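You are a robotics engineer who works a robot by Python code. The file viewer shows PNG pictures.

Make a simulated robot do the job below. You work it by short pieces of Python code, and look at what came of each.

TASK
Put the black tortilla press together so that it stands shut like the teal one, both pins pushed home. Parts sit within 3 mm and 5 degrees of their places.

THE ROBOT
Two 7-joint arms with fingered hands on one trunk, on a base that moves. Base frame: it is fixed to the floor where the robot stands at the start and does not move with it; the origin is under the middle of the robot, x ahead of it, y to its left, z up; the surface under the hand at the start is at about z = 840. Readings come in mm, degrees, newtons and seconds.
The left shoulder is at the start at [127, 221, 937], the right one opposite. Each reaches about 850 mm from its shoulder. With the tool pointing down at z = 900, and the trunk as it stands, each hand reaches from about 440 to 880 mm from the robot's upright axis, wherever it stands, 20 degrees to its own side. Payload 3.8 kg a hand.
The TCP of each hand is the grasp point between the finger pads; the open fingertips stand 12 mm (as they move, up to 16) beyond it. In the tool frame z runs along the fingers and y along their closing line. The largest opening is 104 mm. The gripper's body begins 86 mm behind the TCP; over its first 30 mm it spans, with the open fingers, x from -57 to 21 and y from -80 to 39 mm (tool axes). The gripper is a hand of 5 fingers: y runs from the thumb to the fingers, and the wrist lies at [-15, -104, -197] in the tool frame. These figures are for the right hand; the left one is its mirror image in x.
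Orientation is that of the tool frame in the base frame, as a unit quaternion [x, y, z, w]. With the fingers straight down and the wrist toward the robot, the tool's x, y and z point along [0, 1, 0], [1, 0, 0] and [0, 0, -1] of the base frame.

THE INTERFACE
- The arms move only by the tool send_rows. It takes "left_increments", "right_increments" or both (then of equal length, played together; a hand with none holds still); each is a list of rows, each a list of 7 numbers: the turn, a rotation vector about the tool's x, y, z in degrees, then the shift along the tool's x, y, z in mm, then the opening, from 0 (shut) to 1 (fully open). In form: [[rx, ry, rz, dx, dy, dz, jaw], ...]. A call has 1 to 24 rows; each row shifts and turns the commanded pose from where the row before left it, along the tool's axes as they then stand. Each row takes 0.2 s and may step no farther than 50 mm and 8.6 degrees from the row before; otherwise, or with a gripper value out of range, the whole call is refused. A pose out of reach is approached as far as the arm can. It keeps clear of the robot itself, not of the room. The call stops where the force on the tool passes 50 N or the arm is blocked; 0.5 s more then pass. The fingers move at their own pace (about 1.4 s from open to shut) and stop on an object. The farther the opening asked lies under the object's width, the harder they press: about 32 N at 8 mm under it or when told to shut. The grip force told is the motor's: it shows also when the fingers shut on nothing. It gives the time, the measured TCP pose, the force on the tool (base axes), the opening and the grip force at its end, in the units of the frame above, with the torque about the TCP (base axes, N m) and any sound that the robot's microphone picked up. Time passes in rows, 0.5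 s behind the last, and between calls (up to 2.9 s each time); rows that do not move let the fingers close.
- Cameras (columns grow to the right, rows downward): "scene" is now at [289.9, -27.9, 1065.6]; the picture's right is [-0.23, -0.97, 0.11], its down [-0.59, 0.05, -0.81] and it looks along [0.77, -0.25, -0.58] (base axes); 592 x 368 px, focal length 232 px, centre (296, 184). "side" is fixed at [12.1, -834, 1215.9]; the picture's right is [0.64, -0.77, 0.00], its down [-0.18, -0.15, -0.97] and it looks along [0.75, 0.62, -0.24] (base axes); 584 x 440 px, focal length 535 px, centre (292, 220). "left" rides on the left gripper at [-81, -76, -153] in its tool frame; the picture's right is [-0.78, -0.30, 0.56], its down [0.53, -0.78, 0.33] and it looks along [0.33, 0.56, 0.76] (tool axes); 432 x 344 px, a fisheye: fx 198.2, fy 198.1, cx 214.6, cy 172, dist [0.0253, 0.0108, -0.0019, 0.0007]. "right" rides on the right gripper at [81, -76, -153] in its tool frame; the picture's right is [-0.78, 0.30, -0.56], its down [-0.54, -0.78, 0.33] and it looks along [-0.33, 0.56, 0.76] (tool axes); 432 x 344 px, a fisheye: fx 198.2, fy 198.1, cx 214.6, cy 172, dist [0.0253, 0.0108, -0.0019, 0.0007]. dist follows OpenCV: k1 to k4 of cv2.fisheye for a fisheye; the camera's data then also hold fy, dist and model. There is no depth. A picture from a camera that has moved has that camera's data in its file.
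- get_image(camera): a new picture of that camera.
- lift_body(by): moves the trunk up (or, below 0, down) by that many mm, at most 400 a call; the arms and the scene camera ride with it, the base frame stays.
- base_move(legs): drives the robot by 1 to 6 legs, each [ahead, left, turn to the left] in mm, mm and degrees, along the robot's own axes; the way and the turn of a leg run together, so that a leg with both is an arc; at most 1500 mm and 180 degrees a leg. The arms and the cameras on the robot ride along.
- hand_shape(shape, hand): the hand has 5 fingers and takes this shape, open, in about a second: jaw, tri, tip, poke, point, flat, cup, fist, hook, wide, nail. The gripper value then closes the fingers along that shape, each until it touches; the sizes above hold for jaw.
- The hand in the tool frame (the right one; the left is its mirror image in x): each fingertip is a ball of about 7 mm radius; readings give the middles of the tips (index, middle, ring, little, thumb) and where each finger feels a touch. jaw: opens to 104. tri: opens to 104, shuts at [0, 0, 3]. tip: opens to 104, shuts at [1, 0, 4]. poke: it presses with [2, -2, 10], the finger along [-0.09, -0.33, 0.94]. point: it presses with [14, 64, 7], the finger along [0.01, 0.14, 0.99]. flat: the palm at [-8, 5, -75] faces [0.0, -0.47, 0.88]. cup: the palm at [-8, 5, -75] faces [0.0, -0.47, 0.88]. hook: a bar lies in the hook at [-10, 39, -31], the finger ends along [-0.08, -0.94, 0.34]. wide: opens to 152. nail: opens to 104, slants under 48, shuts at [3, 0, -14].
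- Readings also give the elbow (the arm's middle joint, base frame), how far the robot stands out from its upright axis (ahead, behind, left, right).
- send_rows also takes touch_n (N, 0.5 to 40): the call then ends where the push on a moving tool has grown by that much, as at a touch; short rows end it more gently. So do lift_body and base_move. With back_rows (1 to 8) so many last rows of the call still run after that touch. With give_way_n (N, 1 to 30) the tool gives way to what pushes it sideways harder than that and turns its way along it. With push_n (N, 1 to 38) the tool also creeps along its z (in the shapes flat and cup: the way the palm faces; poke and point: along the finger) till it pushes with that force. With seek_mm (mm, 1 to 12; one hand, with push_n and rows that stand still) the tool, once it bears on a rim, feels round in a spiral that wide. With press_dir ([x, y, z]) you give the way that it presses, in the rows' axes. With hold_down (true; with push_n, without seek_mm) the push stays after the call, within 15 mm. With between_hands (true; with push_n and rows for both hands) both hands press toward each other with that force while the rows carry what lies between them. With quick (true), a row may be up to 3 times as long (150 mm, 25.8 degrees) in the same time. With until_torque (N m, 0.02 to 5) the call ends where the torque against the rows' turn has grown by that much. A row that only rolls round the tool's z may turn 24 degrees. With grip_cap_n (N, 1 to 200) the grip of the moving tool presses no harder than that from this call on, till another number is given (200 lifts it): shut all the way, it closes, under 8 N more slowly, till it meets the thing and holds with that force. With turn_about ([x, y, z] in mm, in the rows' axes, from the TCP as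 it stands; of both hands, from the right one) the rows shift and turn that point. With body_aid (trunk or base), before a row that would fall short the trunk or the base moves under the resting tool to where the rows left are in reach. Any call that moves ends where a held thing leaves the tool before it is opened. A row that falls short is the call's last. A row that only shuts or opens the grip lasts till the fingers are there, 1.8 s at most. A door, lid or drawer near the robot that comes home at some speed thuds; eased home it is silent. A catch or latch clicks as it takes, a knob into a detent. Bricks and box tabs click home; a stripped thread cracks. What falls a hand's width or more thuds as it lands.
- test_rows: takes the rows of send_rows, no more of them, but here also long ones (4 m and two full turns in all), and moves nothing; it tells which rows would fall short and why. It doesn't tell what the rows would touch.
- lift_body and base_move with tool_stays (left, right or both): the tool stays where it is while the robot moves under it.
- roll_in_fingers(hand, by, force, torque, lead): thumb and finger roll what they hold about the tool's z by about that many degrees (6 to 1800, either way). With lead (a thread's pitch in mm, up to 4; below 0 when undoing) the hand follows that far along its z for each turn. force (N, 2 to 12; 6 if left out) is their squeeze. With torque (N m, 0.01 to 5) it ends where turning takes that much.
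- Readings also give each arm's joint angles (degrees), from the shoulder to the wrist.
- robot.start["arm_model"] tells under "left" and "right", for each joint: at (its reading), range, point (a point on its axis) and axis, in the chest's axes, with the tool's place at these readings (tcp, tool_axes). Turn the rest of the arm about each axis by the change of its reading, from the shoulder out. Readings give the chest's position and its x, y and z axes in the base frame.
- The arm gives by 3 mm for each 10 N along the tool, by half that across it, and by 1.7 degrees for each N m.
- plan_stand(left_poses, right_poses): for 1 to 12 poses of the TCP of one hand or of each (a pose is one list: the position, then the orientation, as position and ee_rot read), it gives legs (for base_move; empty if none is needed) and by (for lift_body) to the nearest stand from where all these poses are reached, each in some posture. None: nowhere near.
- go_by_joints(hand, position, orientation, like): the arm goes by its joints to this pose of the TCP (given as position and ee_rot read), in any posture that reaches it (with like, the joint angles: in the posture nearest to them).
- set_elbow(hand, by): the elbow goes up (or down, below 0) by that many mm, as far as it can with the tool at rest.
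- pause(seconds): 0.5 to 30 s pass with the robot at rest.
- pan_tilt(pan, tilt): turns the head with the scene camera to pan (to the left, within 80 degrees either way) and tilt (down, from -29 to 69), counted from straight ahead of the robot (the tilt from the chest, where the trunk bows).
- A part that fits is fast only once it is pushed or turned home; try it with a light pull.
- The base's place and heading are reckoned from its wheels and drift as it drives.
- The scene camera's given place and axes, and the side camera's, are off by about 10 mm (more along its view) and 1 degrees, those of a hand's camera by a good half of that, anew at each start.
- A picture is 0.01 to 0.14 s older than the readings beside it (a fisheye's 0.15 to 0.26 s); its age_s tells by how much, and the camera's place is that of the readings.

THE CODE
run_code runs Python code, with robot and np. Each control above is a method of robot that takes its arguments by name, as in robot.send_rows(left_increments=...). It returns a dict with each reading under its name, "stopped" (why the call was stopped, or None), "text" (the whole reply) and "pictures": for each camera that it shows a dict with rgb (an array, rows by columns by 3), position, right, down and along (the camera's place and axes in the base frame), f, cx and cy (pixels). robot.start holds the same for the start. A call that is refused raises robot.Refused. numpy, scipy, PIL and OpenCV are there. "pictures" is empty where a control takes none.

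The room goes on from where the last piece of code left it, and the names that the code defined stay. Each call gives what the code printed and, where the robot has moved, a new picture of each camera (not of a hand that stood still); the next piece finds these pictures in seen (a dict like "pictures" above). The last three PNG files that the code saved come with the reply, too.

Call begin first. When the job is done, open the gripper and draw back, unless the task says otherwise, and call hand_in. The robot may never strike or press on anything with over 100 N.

Request:
begin()

```text
The code runs in /workdir/runs/start0.
t: 0.0
left_position: [488.5, 46.2, 1148.6]
left_ee_rot: [0.707, 0.707, 0.0, 0.001]
left_contact_force: [-0.1, 0.8, 0.8]
left_torque: [-0.01, 0.0, 0.04]
left_width: 103.7
left_gripper_force: 0.1
left_shape: jaw
left_fingertips: [[-5.8, 57.8, 3.4], [10.9, 58.6, 3.8], [28.3, 60.2, 0.1], [43.2, 56.7, -19.1], [0.1, -59.3, 2.0]]
left_joint angles: [155.7, 21.9, -66.7, 81.4, 90.3, -115.2, 60.4]
left_elbow: [328.6, 305.2, 1132.0]
right_position: [465.1, -353.1, 1175.6]
right_ee_rot: [0.707, 0.707, 0.0, 0.0]
right_contact_force: [0.1, -0.3, 0.4]
right_torque: [0.03, 0.0, 0.01]
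right_width: 103.9
right_gripper_force: 0.1
right_shape: jaw
right_fingertips: [[6.2, 58.3, 2.2], [-11.5, 58.5, 3.9], [-27.6, 59.1, -0.2], [-43.5, 57.0, -19.2], [-0.4, -59.3, 2.3]]
right_joint angles: [27.5, 129.7, 42.0, 78.7, 121.4, -96.6, 15.7]
right_elbow: [134.7, -432.8, 1138.8]
trunk travel left (down, up): [-50.0, 406.0]
robot x, y, heading: [1.3, 6.1, 0.2]
stands out: [565.0, 316.0, 382.0, 507.0]
chest position: [89.5, 0.2, 952.9]
chest axes: [[0.9097, 0.0, -0.4153], [0.0, 1.0, 0.0001], [0.4153, -0.0001, 0.9097]]
head pan, tilt: [-14.9, 12.1]
at 0 s; pictures: scene, right, left, side
```

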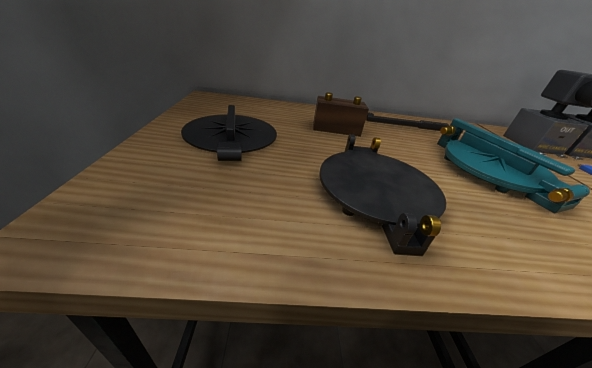

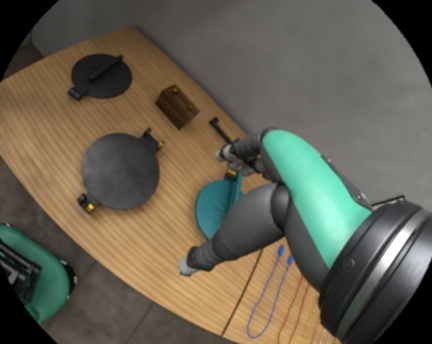

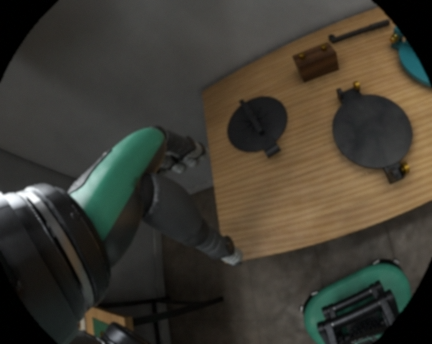

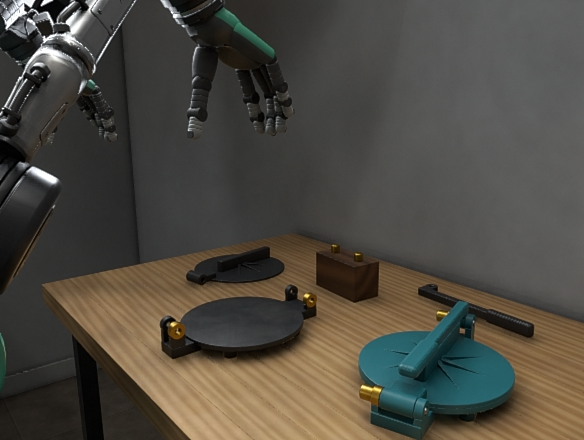

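```python
from PIL import Image
import cv2, json
print(robot.start.keys())
print(json.dumps(robot.start['arm_model'], default=lambda o: o.tolist()))
P=robot.start['pictures']
for k in P:
    print(k,{a:b for a,b in P[k].items() if a!='rgb'})
def crop(img,box,s,name):
    im=Image.fromarray(img).crop(box)
    im=im.resize((int(im.width*s),int(im.height*s)),Image.BICUBIC)
    im.save(name)
crop(P['side']['rgb'],(140,220,560,440),3.5,'a.png')
crop(P['scene']['rgb'],(170,80,592,270),3.5,'b.png')
```

```text
dict_keys(['stopped', 'text', 't', 'left_position', 'left_ee_rot', 'left_contact_force', 'left_torque', 'left_width', 'left_gripper_force', 'left_shape', 'left_fingertips', 'left_joint angles', 'left_elbow', 'right_position', 'right_ee_rot', 'right_contact_force', 'right_torque', 'right_width', 'right_gripper_force', 'right_shape', 'right_fingertips', 'right_joint angles', 'right_elbow', 'trunk travel left (down, up)', 'robot x, y, heading', 'stands out', 'chest position', 'chest axes', 'head pan, tilt', 'pictures', 'arm_model'])
{"left": {"at": [155.74, 21.88, -66.69, 81.43, 90.31, -115.17, 60.43], "range": [[-66.0, 170.0], [-23.0, 147.0], [-147.0, 147.0], [2.0, 144.0], [-164.0, 164.0], [-115.0, 115.0], [-172.0, 172.0]], "point": [[39.6, 152.1, 0.1], [39.6, 221.2, 0.1], [73.0, 253.8, 74.3], [144.3, 304.8, 261.2], [139.6, 236.8, 346.4], [103.6, 61.3, 479.2], [152.0, 61.3, 453.0]], "axis": [[0.0, -1.0, 0.0001], [-0.9118, 0.0001, 0.4106], [-0.381, -0.3727, -0.8461], [0.8979, -0.3672, -0.2426], [0.1611, 0.7872, -0.5954], [-0.4145, -0.4935, -0.7646], [-0.8792, 0.0, 0.4765]], "slides": [false, false, false, false, false, false, false], "tcp": [280.6, 46.3, 343.1], "tool_axes": [[0.0, 1.0, -0.0001], [0.9097, 0.0001, 0.4153], [0.4153, -0.0001, -0.9097]]}, "right": {"at": [27.55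, 129.69, 42.01, 78.75, 121.42, -96.62, 15.71], "range": [[-66.0, 170.0], [-23.0, 147.0], [-147.0, 147.0], [2.0, 144.0], [-164.0, 164.0], [-115.0, 115.0], [-172.0, 172.0]], "point": [[39.6, -152.0, 0.1], [39.6, -221.0, 0.2], [13.7, -288.4, 49.8], [-34.3, -433.1, 189.2], [-8.1, -429.6, 295.0], [71.0, -369.6, 494.7], [119.3, -369.6, 468.4]], "axis": [[0.0, -1.0, 0.0001], [-0.8865, 0.0, -0.4628], [-0.2956, -0.7694, 0.5662], [-0.8579, 0.4746, 0.1971], [0.3546, 0.2691, 0.8955], [0.1298, -0.9626, 0.2379], [0.8789, 0.0007, -0.477]], "slides": [false, false, false, false, false, false, false], "tcp": [247.8, -354.5, 358.5], "tool_axes": [[-0.0007, 1.0, 0.0001], [0.9099, 0.0006, 0.4149], [0.4149, 0.0004, -0.9099]]}}
scene {'position': array([ 289.9,  -27.9, 1065.6]), 'right': array([-0.2339, -0.9664,  0.1067]), 'down': array([-0.5905,  0.054 , -0.8052]), 'along': array([ 0.7724, -0.2514, -0.5833]), 'f': 231.8, 'cx': 296.0, 'cy': 184.0, 'age_s': 0.043}
right {'position': array([ 389.4, -273.5, 1328.7]), 'right': array([ 0.2981, -0.7763,  0.5553]), 'down': array([-0.7769, -0.5353, -0.3315]), 'along': array([ 0.5546, -0.3327, -0.7627]), 'f': 198.2, 'cx': 214.6, 'cy': 172.0, 'fy': 198.1, 'dist': array([ 0.0253,  0.0108, -0.0019,  0.0007]), 'model': 'fisheye', 'age_s': 0.231}
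left {'position': array([ 410.7,  -36. , 1300.7]), 'right': array([-0.2953, -0.7768, -0.5562]), 'down': array([-0.7771,  0.534 , -0.3332]), 'along': array([ 0.5558,  0.3339, -0.7613]), 'f': 198.2, 'cx': 214.6, 'cy': 172.0, 'fy': 198.1, 'dist': array([ 0.0253,  0.0108, -0.0019,  0.0007]), 'model': 'fisheye', 'age_s': 0.173}
side {'position': array([  12.1, -834. , 1215.9]), 'right': array([ 0.6396, -0.7687,  0.    ]), 'down': array([-0.1812, -0.1508, -0.9718]), 'along': array([ 0.7471,  0.6215, -0.2358]), 'f': 534.9, 'cx': 292.0, 'cy': 220.0, 'age_s': 0.02}
at 0 s; pictures: a.png, b.png
```

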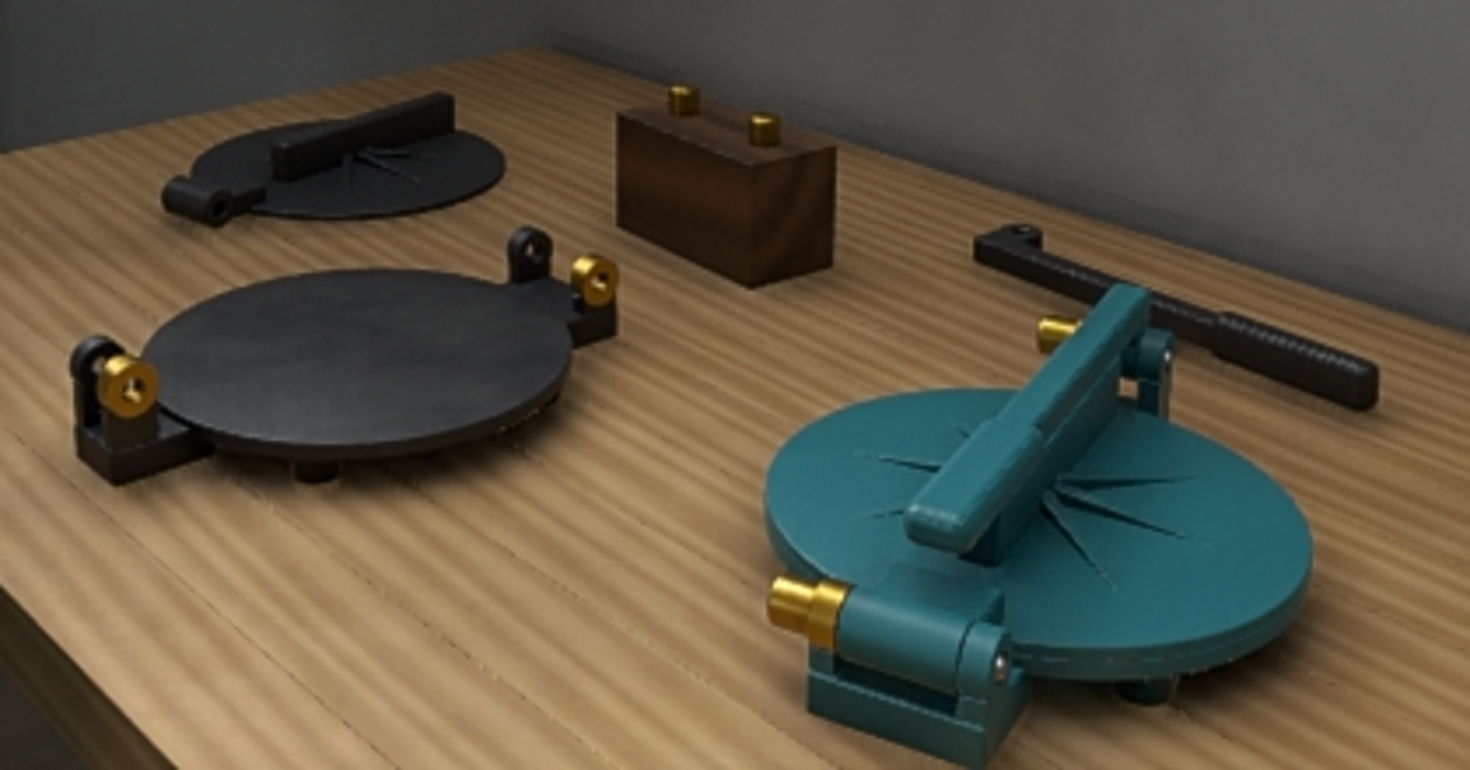

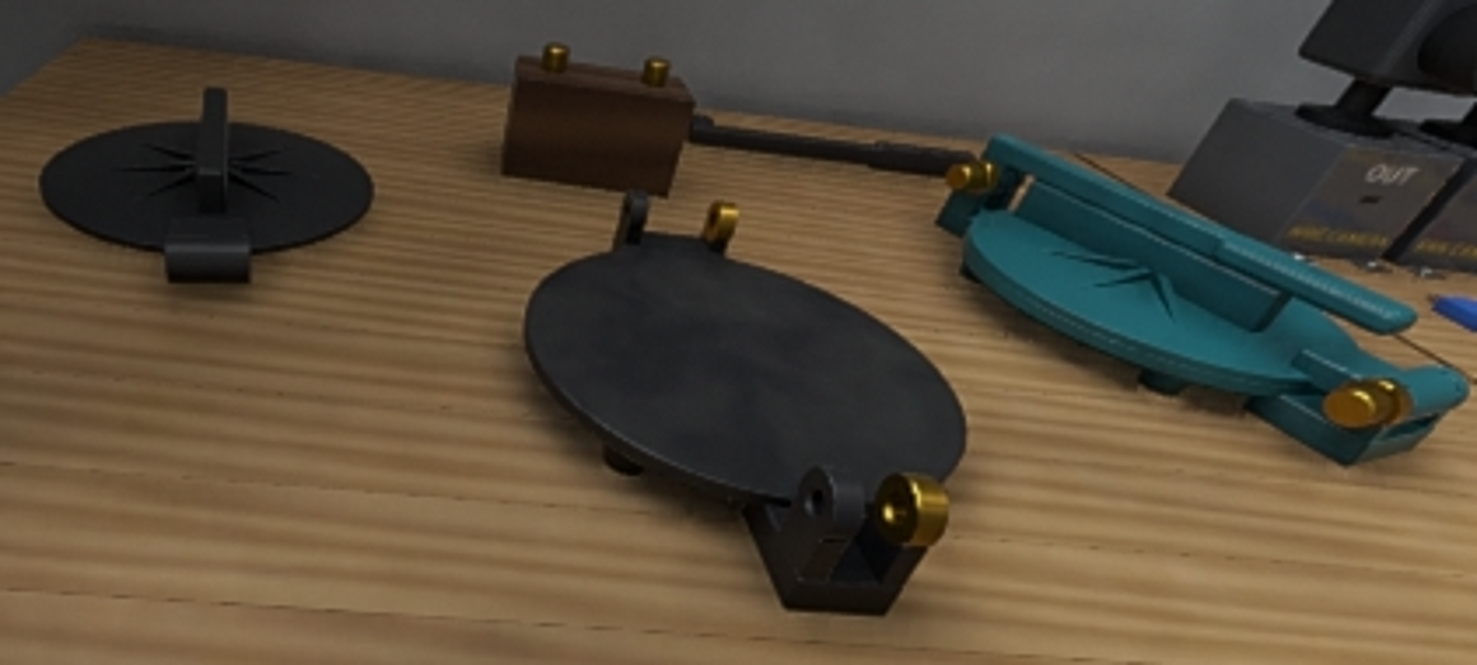

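```python
import time
from scipy.spatial.transform import Rotation as Rot
from scipy.optimize import least_squares
np.set_printoptions(precision=2,suppress=True,linewidth=150)
def camR(c): return np.array([c['right'],c['down'],c['along']],float)
def proj(c,X):
    X=np.atleast_2d(np.array(X,float))
    p=(X-c['position'])@camR(c).T
    if c.get('model')=='fisheye':
        r=np.hypot(p[:,0],p[:,1]); th=np.arctan2(r,p[:,2]); k=c['dist']
        td=th*(1+k[0]*th**2+k[1]*th**4+k[2]*th**6+k[3]*th**8)
        s=td/np.maximum(r,1e-9)
        return np.c_[c['f']*p[:,0]*s+c['cx'],c['fy']*p[:,1]*s+c['cy']]
    return np.c_[c['f']*p[:,0]/p[:,2]+c['cx'],c['f']*p[:,1]/p[:,2]+c['cy']]
def ray(c,u,v):
    if c.get('model')=='fisheye':
        x=(u-c['cx'])/c['f']; y=(v-c['cy'])/c['fy']; td=np.hypot(x,y); k=c['dist']; th=td
        for i in range(20):
            th=td/(1+k[0]*th**2+k[1]*th**4+k[2]*th**6+k[3]*th**8)
        d=np.array([x/max(td,1e-9)*np.sin(th),y/max(td,1e-9)*np.sin(th),np.cos(th)])
    else:
        d=np.array([(u-c['cx'])/c['f'],(v-c['cy'])/c['f'],1])
    d=camR(c).T@d
    return d/np.linalg.norm(d)
def onz(c,u,v,z):
    d=ray(c,u,v); return c['position']+d*(z-c['position'][2])/d[2]
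def tri(obs):
    A=np.zeros((3,3));b=np.zeros(3)
    for c,u,v in obs:
        d=ray(c,u,v);M=np.eye(3)-np.outer(d,d);A+=M;b+=M@c['position']
    X=np.linalg.solve(A,b)
    return X,[np.round(proj(c,X)[0]-[u,v],1) for c,u,v in obs]
S=P['scene'];D=P['side']
def a(u,v): return (D,140+u/3.5,220+v/3.5)
def b(u,v): return (S,170+u/3.5,80+v/3.5)
for n,o in dict(pinL=[a(683,90),b(557,48)],pinR=[a(765,117),b(657,63)],brassfar=[a(595,280),b(722,222)],blackfar=[a(530,248),b(635,212)],brassnear=[a(128,385),b(912,510)],blacknear=[a(97,360),b(833,500)],lidkn=[a(196,200),b(208,257)],blockcorner=[a(750,287),b(668,196)],blockc2=[a(617,226),b(502,176)],levend=[a(1365,385),b(975,165)],levkn=[a(1020,230),b(700,120)],
  tealpin=[a(775,600),b(1350,407)],tealpin2=[a(1042,335),b(958,177)]).items():
    print(n,*tri(o))
```

```text
pinL [ 834.83 -258.9   922.1 ] [array([ 0.1, -0.2]), array([0. , 0.2])]
pinR [ 814.16 -325.85  922.62] [array([-0.1,  0.8]), array([ 0. , -0.6])]
brassfar [ 678.4  -318.12  870.42] [array([-0.4,  1.6]), array([ 0.1, -1.3])]
blackfar [ 691.66 -266.56  870.46] [array([-0.3,  1.3]), array([ 0. , -1.1])]
brassnear [ 444.34 -256.68  880.01] [array([-2.2,  3.2]), array([-0.3, -4.4])]
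blacknear [ 451.12 -228.41  880.95] [array([-1.9,  2.7]), array([-0.2, -3.9])]
lidkn [684.37 -19.71 845.35] [array([ 0.3, -0.8]), array([0.1, 0.9])]
blockcorner [ 779.15 -341.49  840.75] [array([-0.4,  1.6]), array([ 0.1, -1.2])]
blockc2 [ 817.38 -226.74  837.27] [array([-0.1,  0.7]), array([ 0. , -0.6])]
levend [ 807.14 -634.75  859.64] [array([-0.9,  4.8]), array([ 0.4, -2.6])]
levkn [ 903.89 -430.71  855.37] [array([-0.4,  2.6]), array([ 0.1, -1.7])]
tealpin [ 479.82 -543.86  875.37] [array([-2.7,  6.1]), array([-0.1, -4.4])]
tealpin2 [ 721.78 -525.74  883.43] [array([-0.7,  3.2]), array([ 0.3, -2.1])]
at 0 s; pictures: none, as the robot has not moved
```

```python
import pickle
LOG=[]   # all pictures with readings
ST=dict(robot.start)
def upd(r):
    global ST
    for k,v in r.items():
        if k!='pictures': ST[k]=v
    return r
def pose(h):
    return np.array(ST[h+'_position'],float),Rot.from_quat(ST[h+'_ee_rot']).as_matrix()
def snap(cam,tag='',n=1):
    ims=[]
    for i in range(n):
        r=robot.get_image(camera=cam); upd(r)
        c=dict(r['pictures'][cam]); ims.append(c['rgb'].astype(np.float32))
    c['rgb']=np.clip(np.mean(ims,0)+0.5,0,255).astype(np.uint8); c['rgbf']=np.mean(ims,0)
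    c['cam']=cam;c['tag']=tag;c['st']={k:v for k,v in ST.items() if k not in('pictures','arm_model','text')}
    c['id']=len(LOG);LOG.append(c)
    return c
r=robot.get_image(camera='scene');print(r['text']);print(r.keys())
c0=snap('side','start',4)
c1=snap('scene','start',4)
cr=snap('right','start',4);cl=snap('left','start',4)
out=[]
for pan,tilt in [(-40,15),(-25,25),(5,10)]:
    upd(robot.pan_tilt(pan=pan,tilt=tilt)); out.append(snap('scene','pt',4))
crop(out[0]['rgb'],(0,0,592,368),2.5,'a.png')
crop(out[1]['rgb'],(0,0,592,368),2.5,'b.png')
crop(c0['rgb'],(140,220,560,440),3.5,'c.png')
print(ST['t'])
```

```text
taken
dict_keys(['stopped', 'text', 'taken', 'pictures'])
3.8
at 4 s; pictures: scene, side, a.png, b.png, c.png
```

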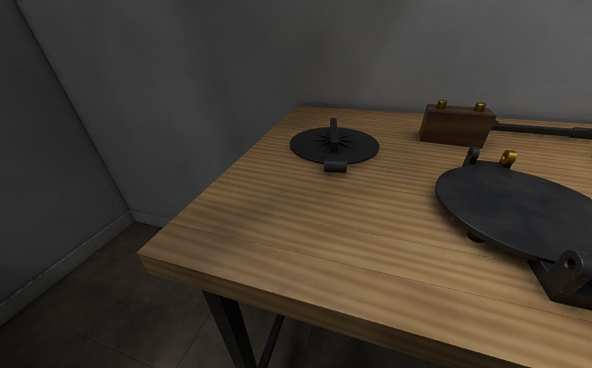

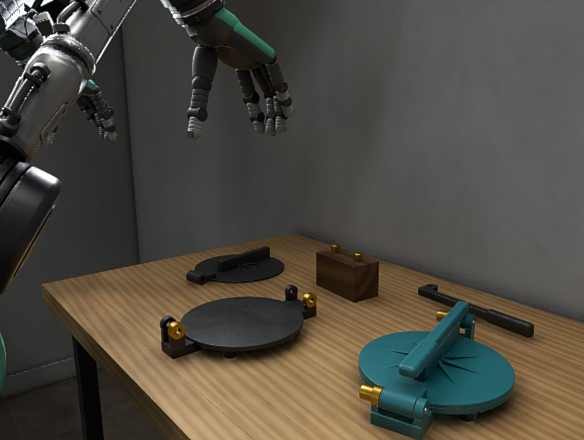

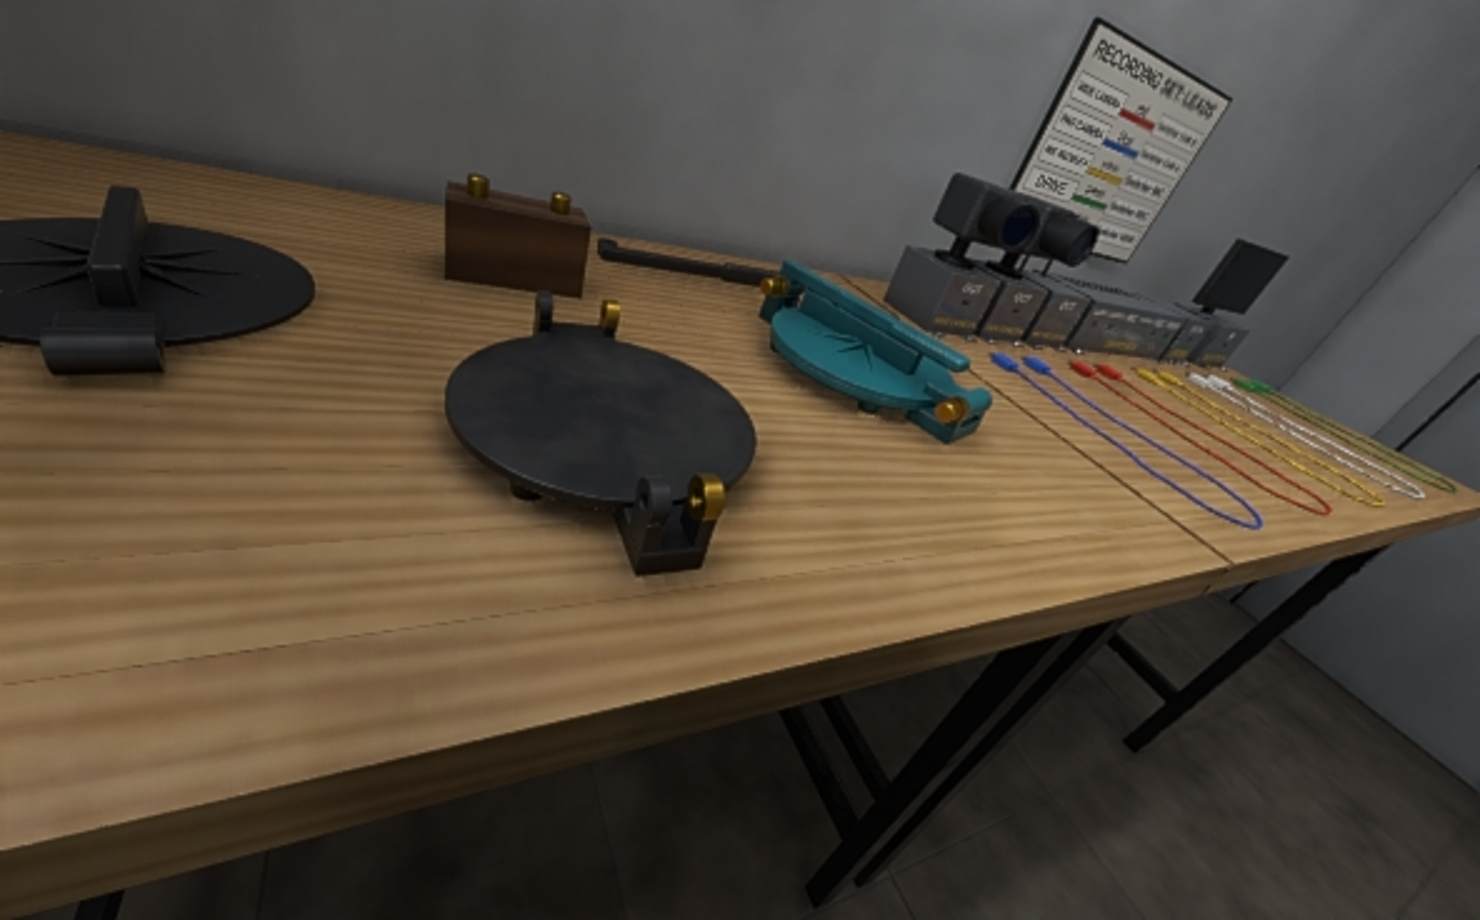

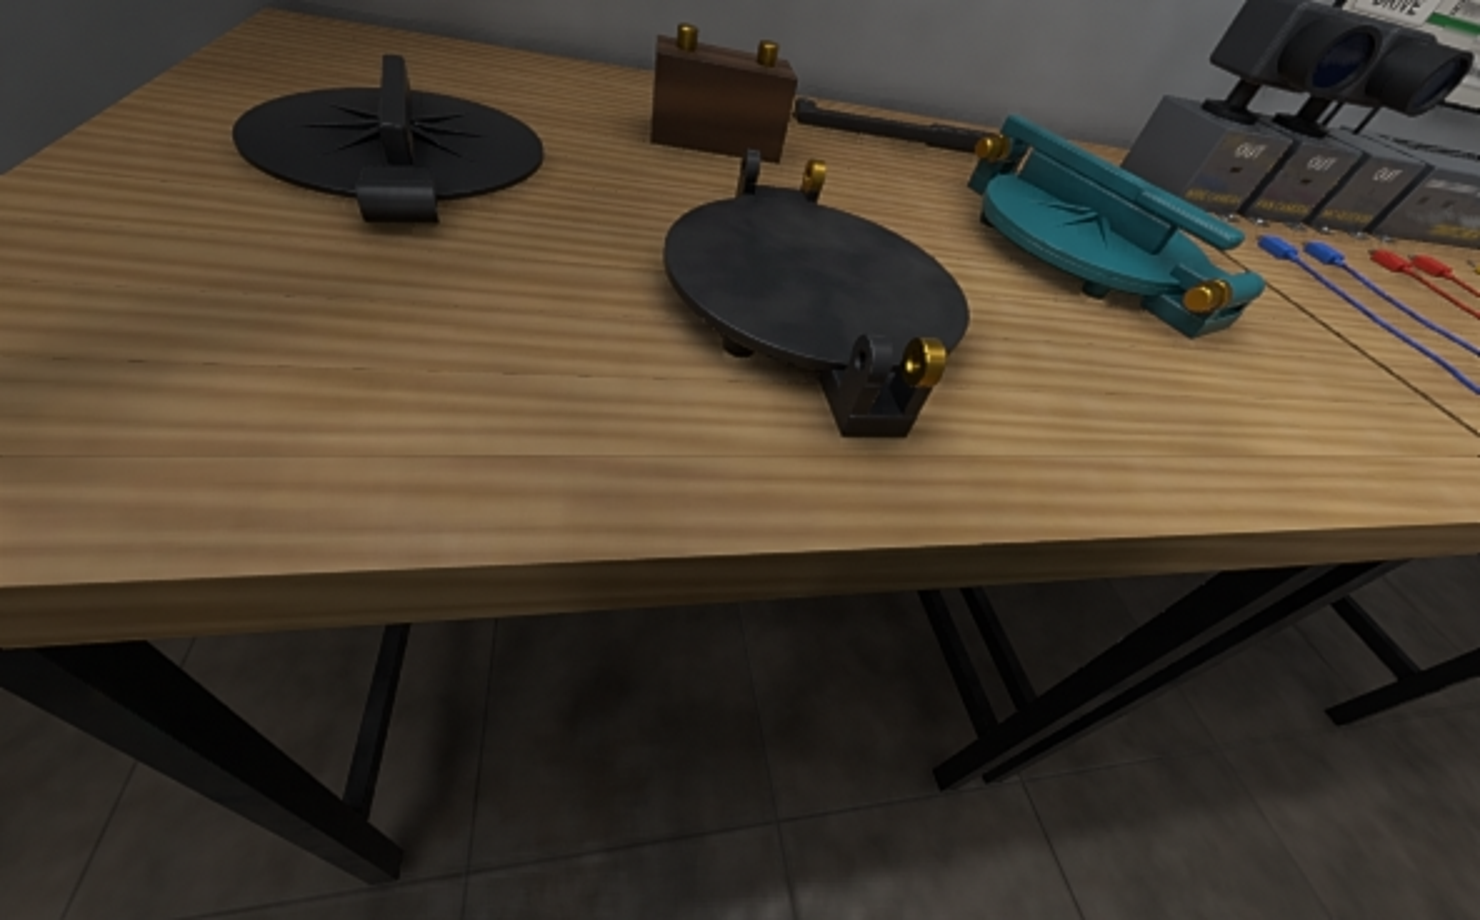

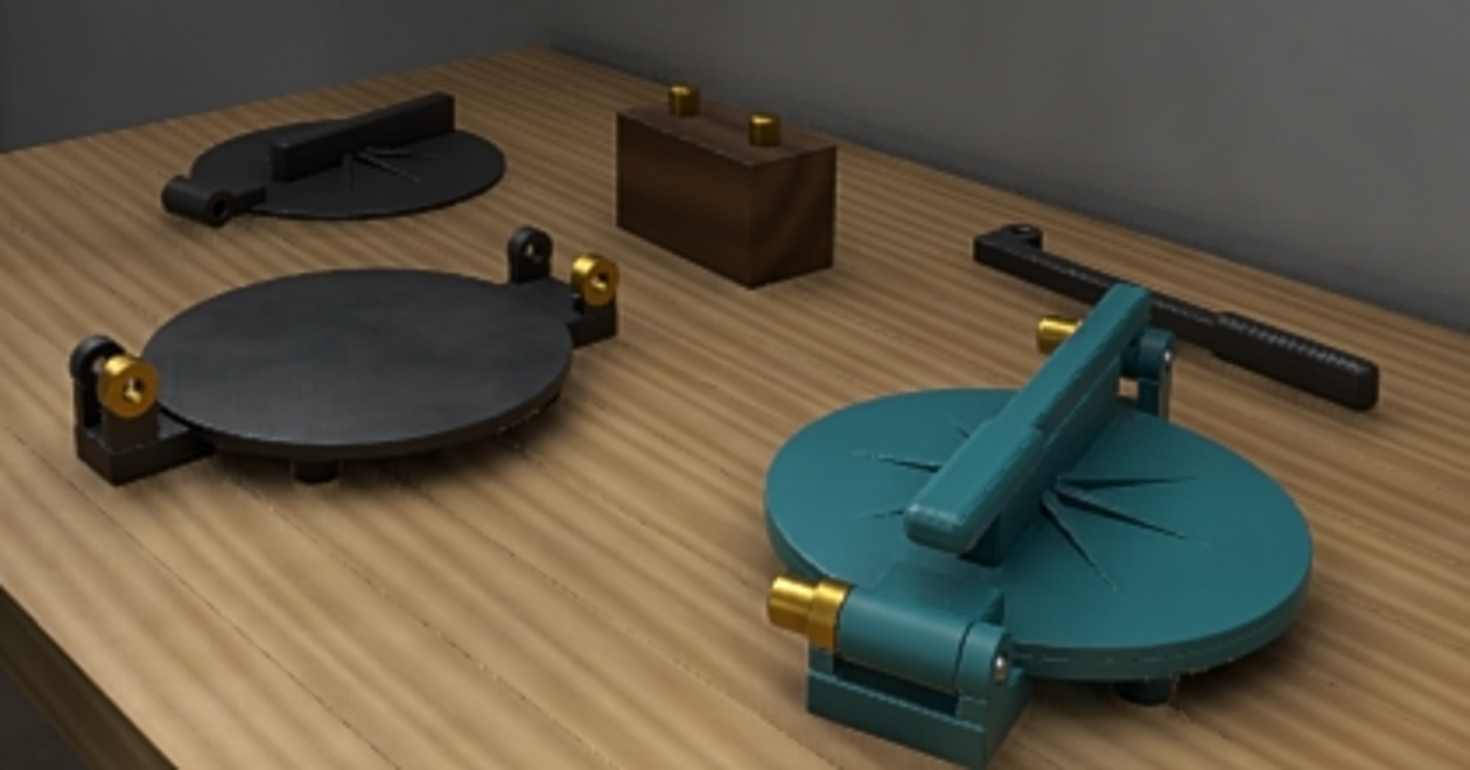

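```python
c=out[1]
e1=onz(c,0/2.5,587/2.5,840);e2=onz(c,1479/2.5,524/2.5,840);print(e1,e2,np.degrees(np.arctan2(*(e1-e2)[[1,0]]))-90)
w1=onz(c,268/2.5,8/2.5,840);w2=onz(c,1130/2.5,152/2.5,840);print(w1,w2)
c=out[2];print(onz(c,138,252,840),onz(c,298,106,840))
print(onz(c0,43,284,840),onz(c0,293,233,840),onz(c0,583,321,840),onz(c0,186,439,840))
r=robot.plan_stand(right_poses=[[855,-533,850,0.8241,0.5664,0,0]]);print(r['text'])
print(ST['text'])
```

```text
[443.43 109.29 840.  ] [ 273.21 -592.47  840.  ] -13.635109207181955
[1135.6    84.15  840.  ] [ 845.  -935.9  840. ]
[468.43 230.25 840.  ] [1088.38   73.61  840.  ]
[468.72 192.35 840.  ] [1090.01   59.17  840.  ] [ 963.15 -677.26  840.  ] [ 336.09 -411.58  840.  ]
legs: [[225.0, -75.0, 0.0]]
by: 100.0
taken
at 4 s; pictures: scene, side
```

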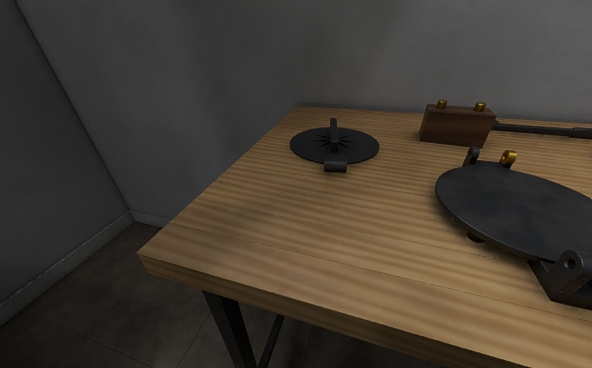

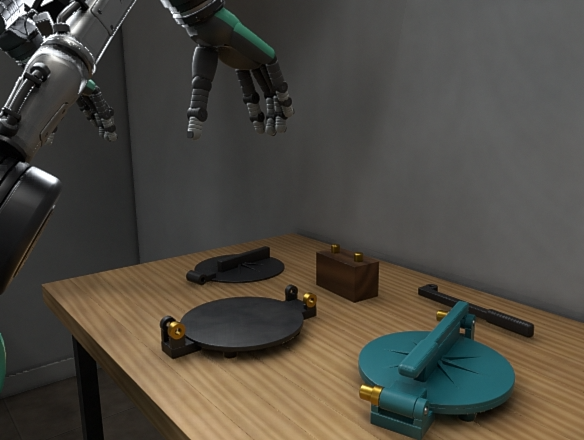

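```python
def brief(r):
    print({k:r[k] for k in r if k not in('pictures','text')})
r=upd(robot.lift_body(by=150));print(r['text'])
r=upd(robot.base_move(legs=[[20,-130,-13]]));print(r['text'])
upd(robot.pan_tilt(pan=0,tilt=25));
```

```text
t: 6.2
left_position: [489.8, 46.4, 1296.8]
left_ee_rot: [0.707, 0.708, 0.0, 0.001]
left_contact_force: [0.1, 0.2, -0.3]
left_torque: [-0.01, 0.02, 0.01]
left_width: 103.7
left_gripper_force: 0.1
left_shape: jaw
left_fingertips: [[-5.8, 57.8, 3.4], [10.9, 58.6, 3.8], [28.3, 60.2, 0.1], [43.2, 56.7, -19.1], [0.1, -59.3, 2.0]]
left_joint angles: [128.5, 17.8, -59.2, 77.1, 74.5, -115.2, 53.7]
left_elbow: [299.7, 286.0, 1270.1]
right_position: [466.1, -355.6, 1324.0]
right_ee_rot: [0.706, 0.708, 0.0, -0.002]
right_contact_force: [-0.2, 0.5, 0.2]
right_torque: [0.01, 0.0, 0.0]
right_width: 103.9
right_gripper_force: 0.1
right_shape: jaw
right_fingertips: [[6.2, 58.3, 2.2], [-11.5, 58.5, 3.9], [-27.6, 59.1, -0.2], [-43.5, 57.0, -19.2], [-0.4, -59.3, 2.3]]
right_joint angles: [3.8, 131.9, 41.2, 75.7, 120.9, -88.2, 14.0]
right_elbow: [105.4, -424.8, 1323.1]
trunk travel left (down, up): [-200.0, 256.0]
robot x, y, heading: [1.4, 6.1, 0.2]
stands out: [566.0, 316.0, 365.0, 499.0]
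chest position: [22.8, -0.2, 1124.8]
chest axes: [[0.9846, 0.0001, -0.1747], [0.0, 1.0, 0.0002], [0.1747, -0.0002, 0.9846]]
head pan, tilt: [5.0, 10.1]
t: 7.7
left_position: [490.7, -195.0, 1297.9]
left_ee_rot: [0.784, 0.621, -0.001, 0.001]
left_contact_force: [0.4, 0.0, -0.8]
left_torque: [-0.04, 0.01, -0.02]
left_width: 103.7
left_gripper_force: 0.2
left_shape: jaw
left_fingertips: [[-5.8, 57.8, 3.4], [10.9, 58.6, 3.8], [28.3, 60.2, 0.1], [43.2, 56.7, -19.1], [0.1, -59.3, 2.0]]
left_joint angles: [128.7, 17.8, -59.2, 77.1, 74.5, -115.2, 53.6]
left_elbow: [364.4, 79.2, 1268.6]
right_position: [374.1, -580.4, 1328.0]
right_ee_rot: [0.784, 0.621, -0.001, 0.001]
right_contact_force: [0.3, 0.3, 0.8]
right_torque: [-0.06, 0.04, 0.02]
right_width: 103.9
right_gripper_force: 0.1
right_shape: jaw
right_fingertips: [[6.2, 58.3, 2.2], [-11.5, 58.5, 3.9], [-27.6, 59.1, -0.2], [-43.5, 57.0, -19.2], [-0.4, -59.3, 2.3]]
right_joint angles: [3.9, 131.9, 41.3, 75.8, 120.9, -88.2, 14.1]
right_elbow: [6.2, -567.4, 1325.4]
trunk travel left (down, up): [-199.0, 258.0]
robot x, y, heading: [4.2, -130.3, -13.2]
stands out: [565.0, 353.0, 369.0, 494.0]
chest position: [24.9, -133.4, 1124.0]
chest axes: [[0.9576, -0.2298, -0.1736], [0.2327, 0.9725, -0.0034], [0.1697, -0.0371, 0.9848]]
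head pan, tilt: [5.0, 10.1]
at 9 s; pictures: scene, right, left, side
```

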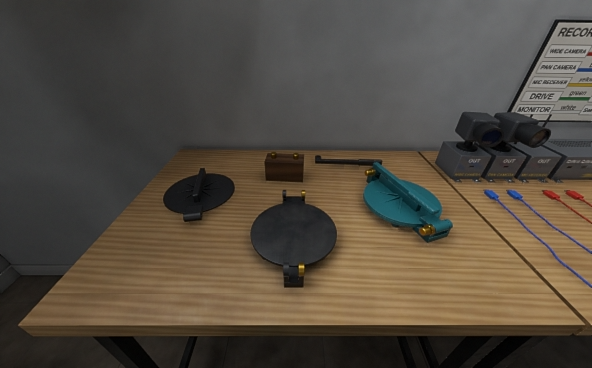

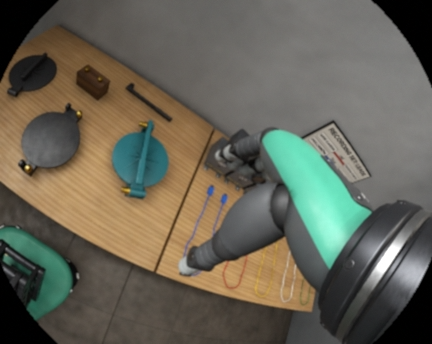

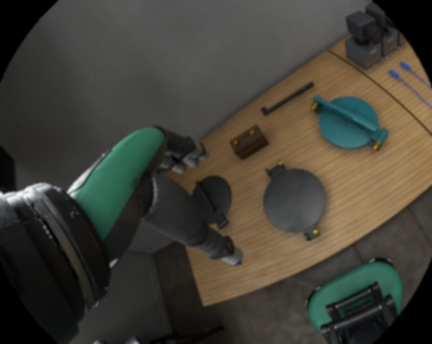

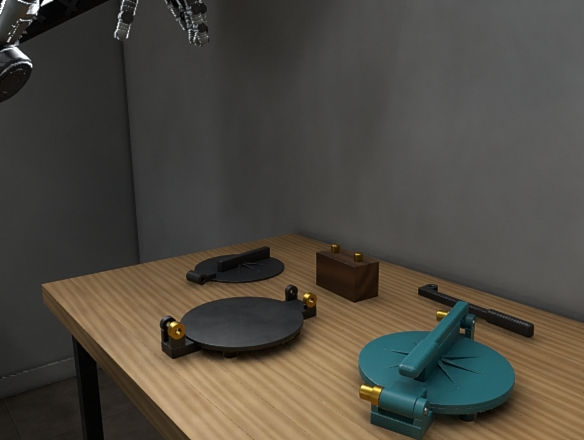

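```python
AM=robot.start['arm_model']
def fk_chest(h,q):
    m=AM[h];R=np.eye(3);t=np.zeros(3);pts=[];axs=[]
    for i in range(7):
        ax=np.array(m['axis'][i]);ax/=np.linalg.norm(ax);p=np.array(m['point'][i])
        pts.append(R@p+t);axs.append(R@ax)
        Ri=Rot.from_rotvec(ax*np.radians(q[i]-m['at'][i])).as_matrix()
        t=R@(p-Ri@p)+t;R=R@Ri
    return R@np.array(m['tcp'])+t,R@np.array(m['tool_axes']).T,np.array(pts),np.array(axs)
def chest(st=None):
    st=st or ST
    return np.array(st['chest position']),Rot.from_matrix(np.array(st['chest axes']).T).as_matrix()
def fk(h,q,ch=None):
    cp,cR=ch or chest();p,R,pts,axs=fk_chest(h,q)
    return cR@p+cp,cR@R,pts@cR.T+cp,axs@cR.T
for h in('left','right'):
    p,R,pts,_=fk(h,ST[h+'_joint angles']);print(p,pose(h)[0],np.degrees(Rot.from_matrix(R.T@pose(h)[1]).as_rotvec()),pts[3],ST[h+'_elbow'])
def ik(h,p,R,q0,ch=None,it=60):
    rg=np.array(AM[h]['range']);q=np.array(q0,float)
    for k in range(it):
        pp,RR,pts,axs=fk(h,q,ch)
        e=np.r_[(p-pp)/300,Rot.from_matrix(R@RR.T).as_rotvec()]
        J=np.array([np.r_[np.cross(axs[i],pp-pts[i])/300,axs[i]] for i in range(7)]).T
        mid=rg.mean(1);half=(rg[:,1]-rg[:,0])/2
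        g=-0.15*((q-mid)/half)**5
        Ji=J.T@np.linalg.inv(J@J.T+1e-3*np.eye(6))
        dq=Ji@e+((np.eye(7)-Ji@J)@g if k<it-8 else 0)
        dq*=min(1,0.4/max(1e-9,np.abs(dq).max()))
        q=np.clip(q+np.degrees(dq),rg[:,0],rg[:,1])
    pp,RR,pts,axs=fk(h,q,ch)
    err=np.linalg.norm(p-pp)+5*np.degrees(Rot.from_matrix(R@RR.T).magnitude())
    return q,err,np.minimum(q-rg[:,0],rg[:,1]-q).min(),pts
HEAD=-13.0
def Rz(a): return Rot.from_euler('z',a,degrees=True).as_matrix()
def Rax(ax,a):
    ax=np.array(ax,float);return Rot.from_rotvec(ax/np.linalg.norm(ax)*np.radians(a)).as_matrix()
RD=np.array([[0,1,0],[1,0,0],[0,0,-1.]])
def down(yaw): return Rz(yaw)@RD
def W(u,v,z): return Rz(HEAD)@np.array([u,v,z],float)
def UV(X): return Rz(-HEAD)@np.array(X,float)
JAW={'left':1.0,'right':1.0}
def rows_to(h,wps,jaw=None,step=30,ang=6,start=None,nmin=1):
    p0,R0=start or pose(h);rows=[]
    j=JAW[h] if jaw is None else jaw
    for p1,R1 in wps:
        p1=np.array(p1,float)
        rv=Rot.from_matrix(R0.T@R1).as_rotvec()
        n=int(max(nmin,np.ceil(np.linalg.norm(p1-p0)/step),np.ceil(np.degrees(np.linalg.norm(rv))/ang)))
        for i in range(n):
            Ri=R0@Rot.from_rotvec(rv*i/n).as_matrix()
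            rows.append([*np.degrees(rv/n),*(Ri.T@(p1-p0)/n),j])
        p0,R0=p1,R1
    return [[float(x) for x in r] for r in rows]
def send(h,rows,**kw):
    r=upd(robot.send_rows(**{h+'_increments':rows},**kw));JAW[h]=rows[-1][6];return r
def rep(h,r=None):
    p,R=pose(h)
    print(h,'uvz',UV(p),'F',UV(ST[h+'_contact_force']),'T',UV(ST[h+'_torque']),'w',ST[h+'_width'],'g',ST[h+'_gripper_force'],'q',np.round(ST[h+'_joint angles']),'| stop:',r and r['stopped'])
    if r is not None:
        ex=[k for k in r if k not in robot.start and k!='taken']
        for k in ex: print('   ',k,r[k])
def test(h,wps):
    rows=rows_to(h,wps,step=1e4,ang=1e4)
    return robot.test_rows(**{h+'_increments':rows})['text']
def go(h,p,R=None,jaw=None,step=30,ang=6,via=[],quiet=False,**kw):
    if R is None:R=pose(h)[1]
    rows=rows_to(h,via+[(p,R)],jaw,step,ang)
    for i in range(0,len(rows),24):
        r=send(h,rows[i:i+24],**kw)
        if r['stopped']:break
    pp,RR=pose(h)
    if not quiet:
        rep(h,r);print('   err',UV(pp-np.array(p)),round(np.degrees(Rot.from_matrix(R.T@RR).magnitude()),2))
    return r
for s in ['tip','tri','nail','jaw']:
    r=upd(robot.hand_shape(shape=s,hand='right'));print(s,r['right_fingertips'])
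    for j in (0.3,0.12):
        r=send('right',[[0,0,0,0,0,0,j]]);print('  ',j,r['right_width'],r['right_fingertips'])
    snap('right',s)
upd(robot.hand_shape(shape='tip',hand='right'));r=send('right',[[0,0,0,0,0,0,0.12]])
print(r['text'])
```

```text
[ 489.56 -198.96 1297.86] [ 490.7 -198.6 1297.7] [0.02 0.03 0.02] [ 364.84   77.16 1267.96] [364.4, 79.2, 1268.6]
[ 373.14 -583.92 1325.79] [ 373.4 -584.4 1325.8] [ 0.03  0.01 -0.16] [   5.99 -568.77 1323.58] [6.2, -567.4, 1325.4]
tip [[-0.2, 58.1, 2.0], [-9.7, -3.4, -41.9], [-25.4, -7.1, -52.2], [-36.3, -9.4, -57.2], [-0.4, -59.3, 2.3]]
   0.3 29.2 [[-0.1, 21.7, 4.1], [-9.5, -4.3, -46.4], [-25.5, -7.1, -54.1], [-35.6, -7.2, -62.1], [0.3, -23.1, 2.7]]
   0.12 10.5 [[0.8, 12.8, 5.1], [-9.5, -4.3, -46.4], [-25.7, -7.3, -55.6], [-37.6, -8.7, -62.0], [0.8, -13.0, 3.0]]
tri [[7.6, 58.9, 2.8], [-9.5, 52.9, 4.1], [-25.7, -7.3, -55.6], [-37.6, -8.7, -62.0], [0.1, -58.8, 2.8]]
   0.3 27.4 [[9.3, 23.0, 3.4], [-9.2, 22.3, 3.7], [-25.7, -7.3, -55.6], [-35.9, -8.3, -61.4], [0.0, -21.5, 3.1]]
   0.12 11.9 [[7.9, 12.1, 2.6], [-8.9, 12.5, 3.7], [-25.7, -7.3, -55.6], [-35.9, -8.3, -61.4], [-0.1, -10.3, 1.2]]
nail [[1.1, 57.0, 3.3], [-9.4, -5.0, -43.8], [-25.7, -7.3, -55.6], [-36.4, -7.4, -62.6], [0.1, -58.1, 1.3]]
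   0.3 31.0 [[1.9, 22.6, -13.3], [-7.9, -4.1, -47.1], [-25.2, -7.3, -54.0], [-36.3, -8.8, -60.7], [1.8, -23.1, -16.0]]
   0.12 12.7 [[3.4, 13.0, -15.3], [-9.2, -3.5, -46.9], [-25.9, -7.5, -55.8], [-35.9, -8.4, -61.6], [2.8, -14.1, -15.1]]
jaw [[6.9, 55.9, 2.7], [-10.3, 52.3, 5.1], [-28.0, 51.8, 2.4], [-43.6, 44.5, -14.0], [1.3, -57.7, 2.1]]
   0.3 31.9 [[6.1, 22.6, 4.1], [-11.1, 23.3, 3.6], [-27.2, 23.7, 0.1], [-43.2, 24.5, -11.7], [-0.3, -24.5, 2.0]]
   0.12 12.1 [[6.5, 13.3, 3.9], [-10.6, 12.9, 4.2], [-27.0, 14.5, 0.0], [-43.0, 15.6, -12.0], [1.0, -14.2, 3.3]]
t: 28.9
left_position: [490.7, -199.0, 1297.8]
left_ee_rot: [0.784, 0.62, 0.001, 0.001]
left_contact_force: [-0.1, 0.7, 0.0]
left_mean force: [-0.02, -0.03, 0.16]
left_torque: [-0.01, -0.02, 0.0]
left_width: 103.7
left_gripper_force: 0.0
left_shape: jaw
left_fingertips: [[-5.8, 57.8, 3.4], [10.9, 58.6, 3.8], [28.3, 60.2, 0.1], [43.2, 56.7, -19.1], [0.1, -59.3, 2.0]]
left_joint angles: [128.7, 17.8, -59.2, 77.1, 74.5, -115.2, 53.6]
left_elbow: [364.4, 79.2, 1268.6]
right_position: [373.3, -584.8, 1325.8]
right_ee_rot: [0.784, 0.621, 0.001, -0.001]
right_contact_force: [0.6, 0.0, 1.0]
right_mean force: [0.11, -0.01, -0.1]
right_torque: [0.01, 0.0, -0.02]
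right_width: 12.6
right_gripper_force: 0.1
right_shape: tip
right_fingertips: [[1.9, 2.9, 1.1], [-9.4, -3.2, -49.0], [-24.8, -7.3, -58.4], [-37.5, -8.1, -63.9], [0.8, -6.9, 0.7]]
right_joint angles: [3.9, 131.9, 41.2, 75.7, 120.9, -88.2, 14.1]
right_elbow: [6.2, -567.4, 1325.4]
right joints allow a turn about the tool's z of: [70.0, -70.0]
trunk travel left (down, up): [-199.0, 258.0]
robot x, y, heading: [4.2, -130.6, -13.1]
stands out: [565.0, 353.0, 365.0, 499.0]
chest position: [23.6, -136.0, 1124.2]
chest axes: [[0.9578, -0.2288, -0.1738], [0.2324, 0.9726, 0.0001], [0.169, -0.0405, 0.9848]]
head pan, tilt: [0.1, 25.0]
at 29 s; pictures: scene, right, side
```

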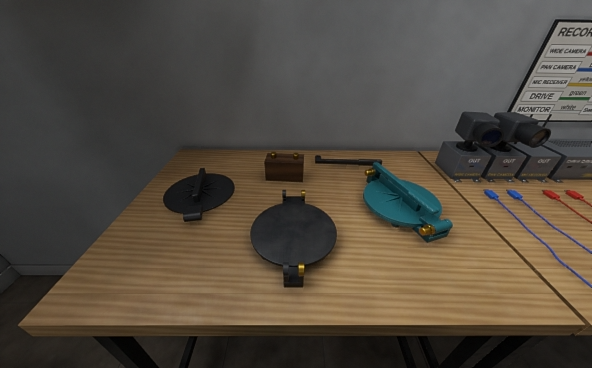

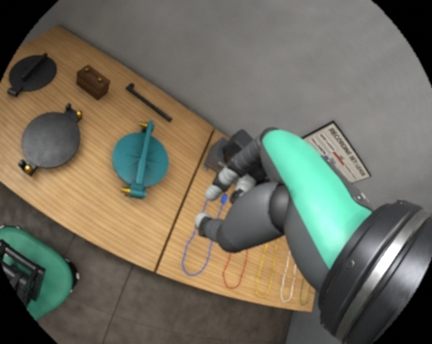

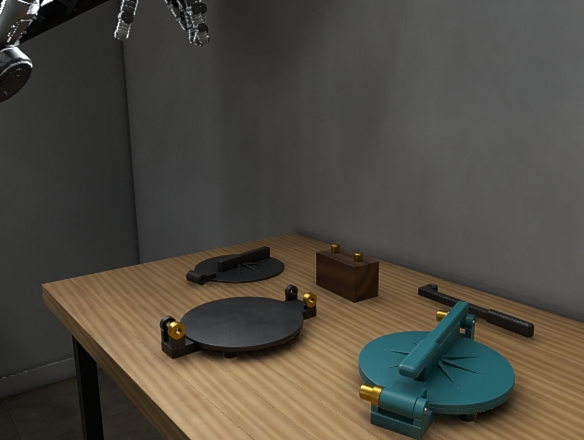

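```python
r=upd(robot.pause(seconds=1));print(r['right_fingertips'],r['right_width'])
print(UV(pose('left')[0]),UV(pose('right')[0]),UV(ST['chest position']))
print(test('left',[(W(560,200,1100),down(HEAD))]))
print(test('right',[(W(560,-250,1000),down(HEAD))]))
go('left',W(560,200,1100),down(HEAD),jaw=0.3)
go('right',W(560,-250,1000),down(HEAD))
c=snap('right','cal',4);crop(c['rgb'],(0,0,432,344),3,'a.png')
```

```text
[[1.1, 13.0, 3.8], [-9.0, -3.0, -47.0], [-25.0, -6.9, -54.9], [-37.1, -7.6, -61.9], [-0.2, -14.2, 3.2]] 13.9
[ 522.89  -83.52 1297.8 ] [ 495.28 -485.84 1325.8 ] [  53.59 -127.21 1124.2 ]
every row is in reach
left fingertips at the last pose, as now bent (base frame): [[645.0, 49.0, 1098.0], [649.0, 66.0, 1097.0], [654.0, 82.0, 1101.0], [655.0, 97.0, 1120.0], [532.0, 82.0, 1099.0]]
every row is in reach
right fingertips at the last pose, as now bent (base frame): [[503.0, -371.0, 996.0], [485.0, -377.0, 1047.0], [477.0, -392.0, 1055.0], [474.0, -403.0, 1062.0], [476.0, -366.0, 997.0]]
left uvz [ 559.13  199.59 1100.6 ] F [ 0.31 -0.44 -0.1 ] T [-0.    0.01 -0.01] w 30.3 g 0.1 q [111.  74. -73. 106.  81. -84.  32.] | stop: None
    left joints allow a turn about the tool's z of [110.0, -120.0]
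   err [-0.87 -0.41  0.6 ] 0.18
right uvz [ 559.97 -250.35 1002.  ] F [-0.34 -0.28  0.2 ] T [-0.04 -0.01  0.03] w 13.9 g 0.1 q [-35. 139.  53. 115.  82. -59.  74.] | stop: None
    right joints allow a turn about the tool's z of [40.0, -120.0]
   err [-0.03 -0.35  2.  ] 0.34
at 36 s; pictures: scene, right, left, side, a.png
```

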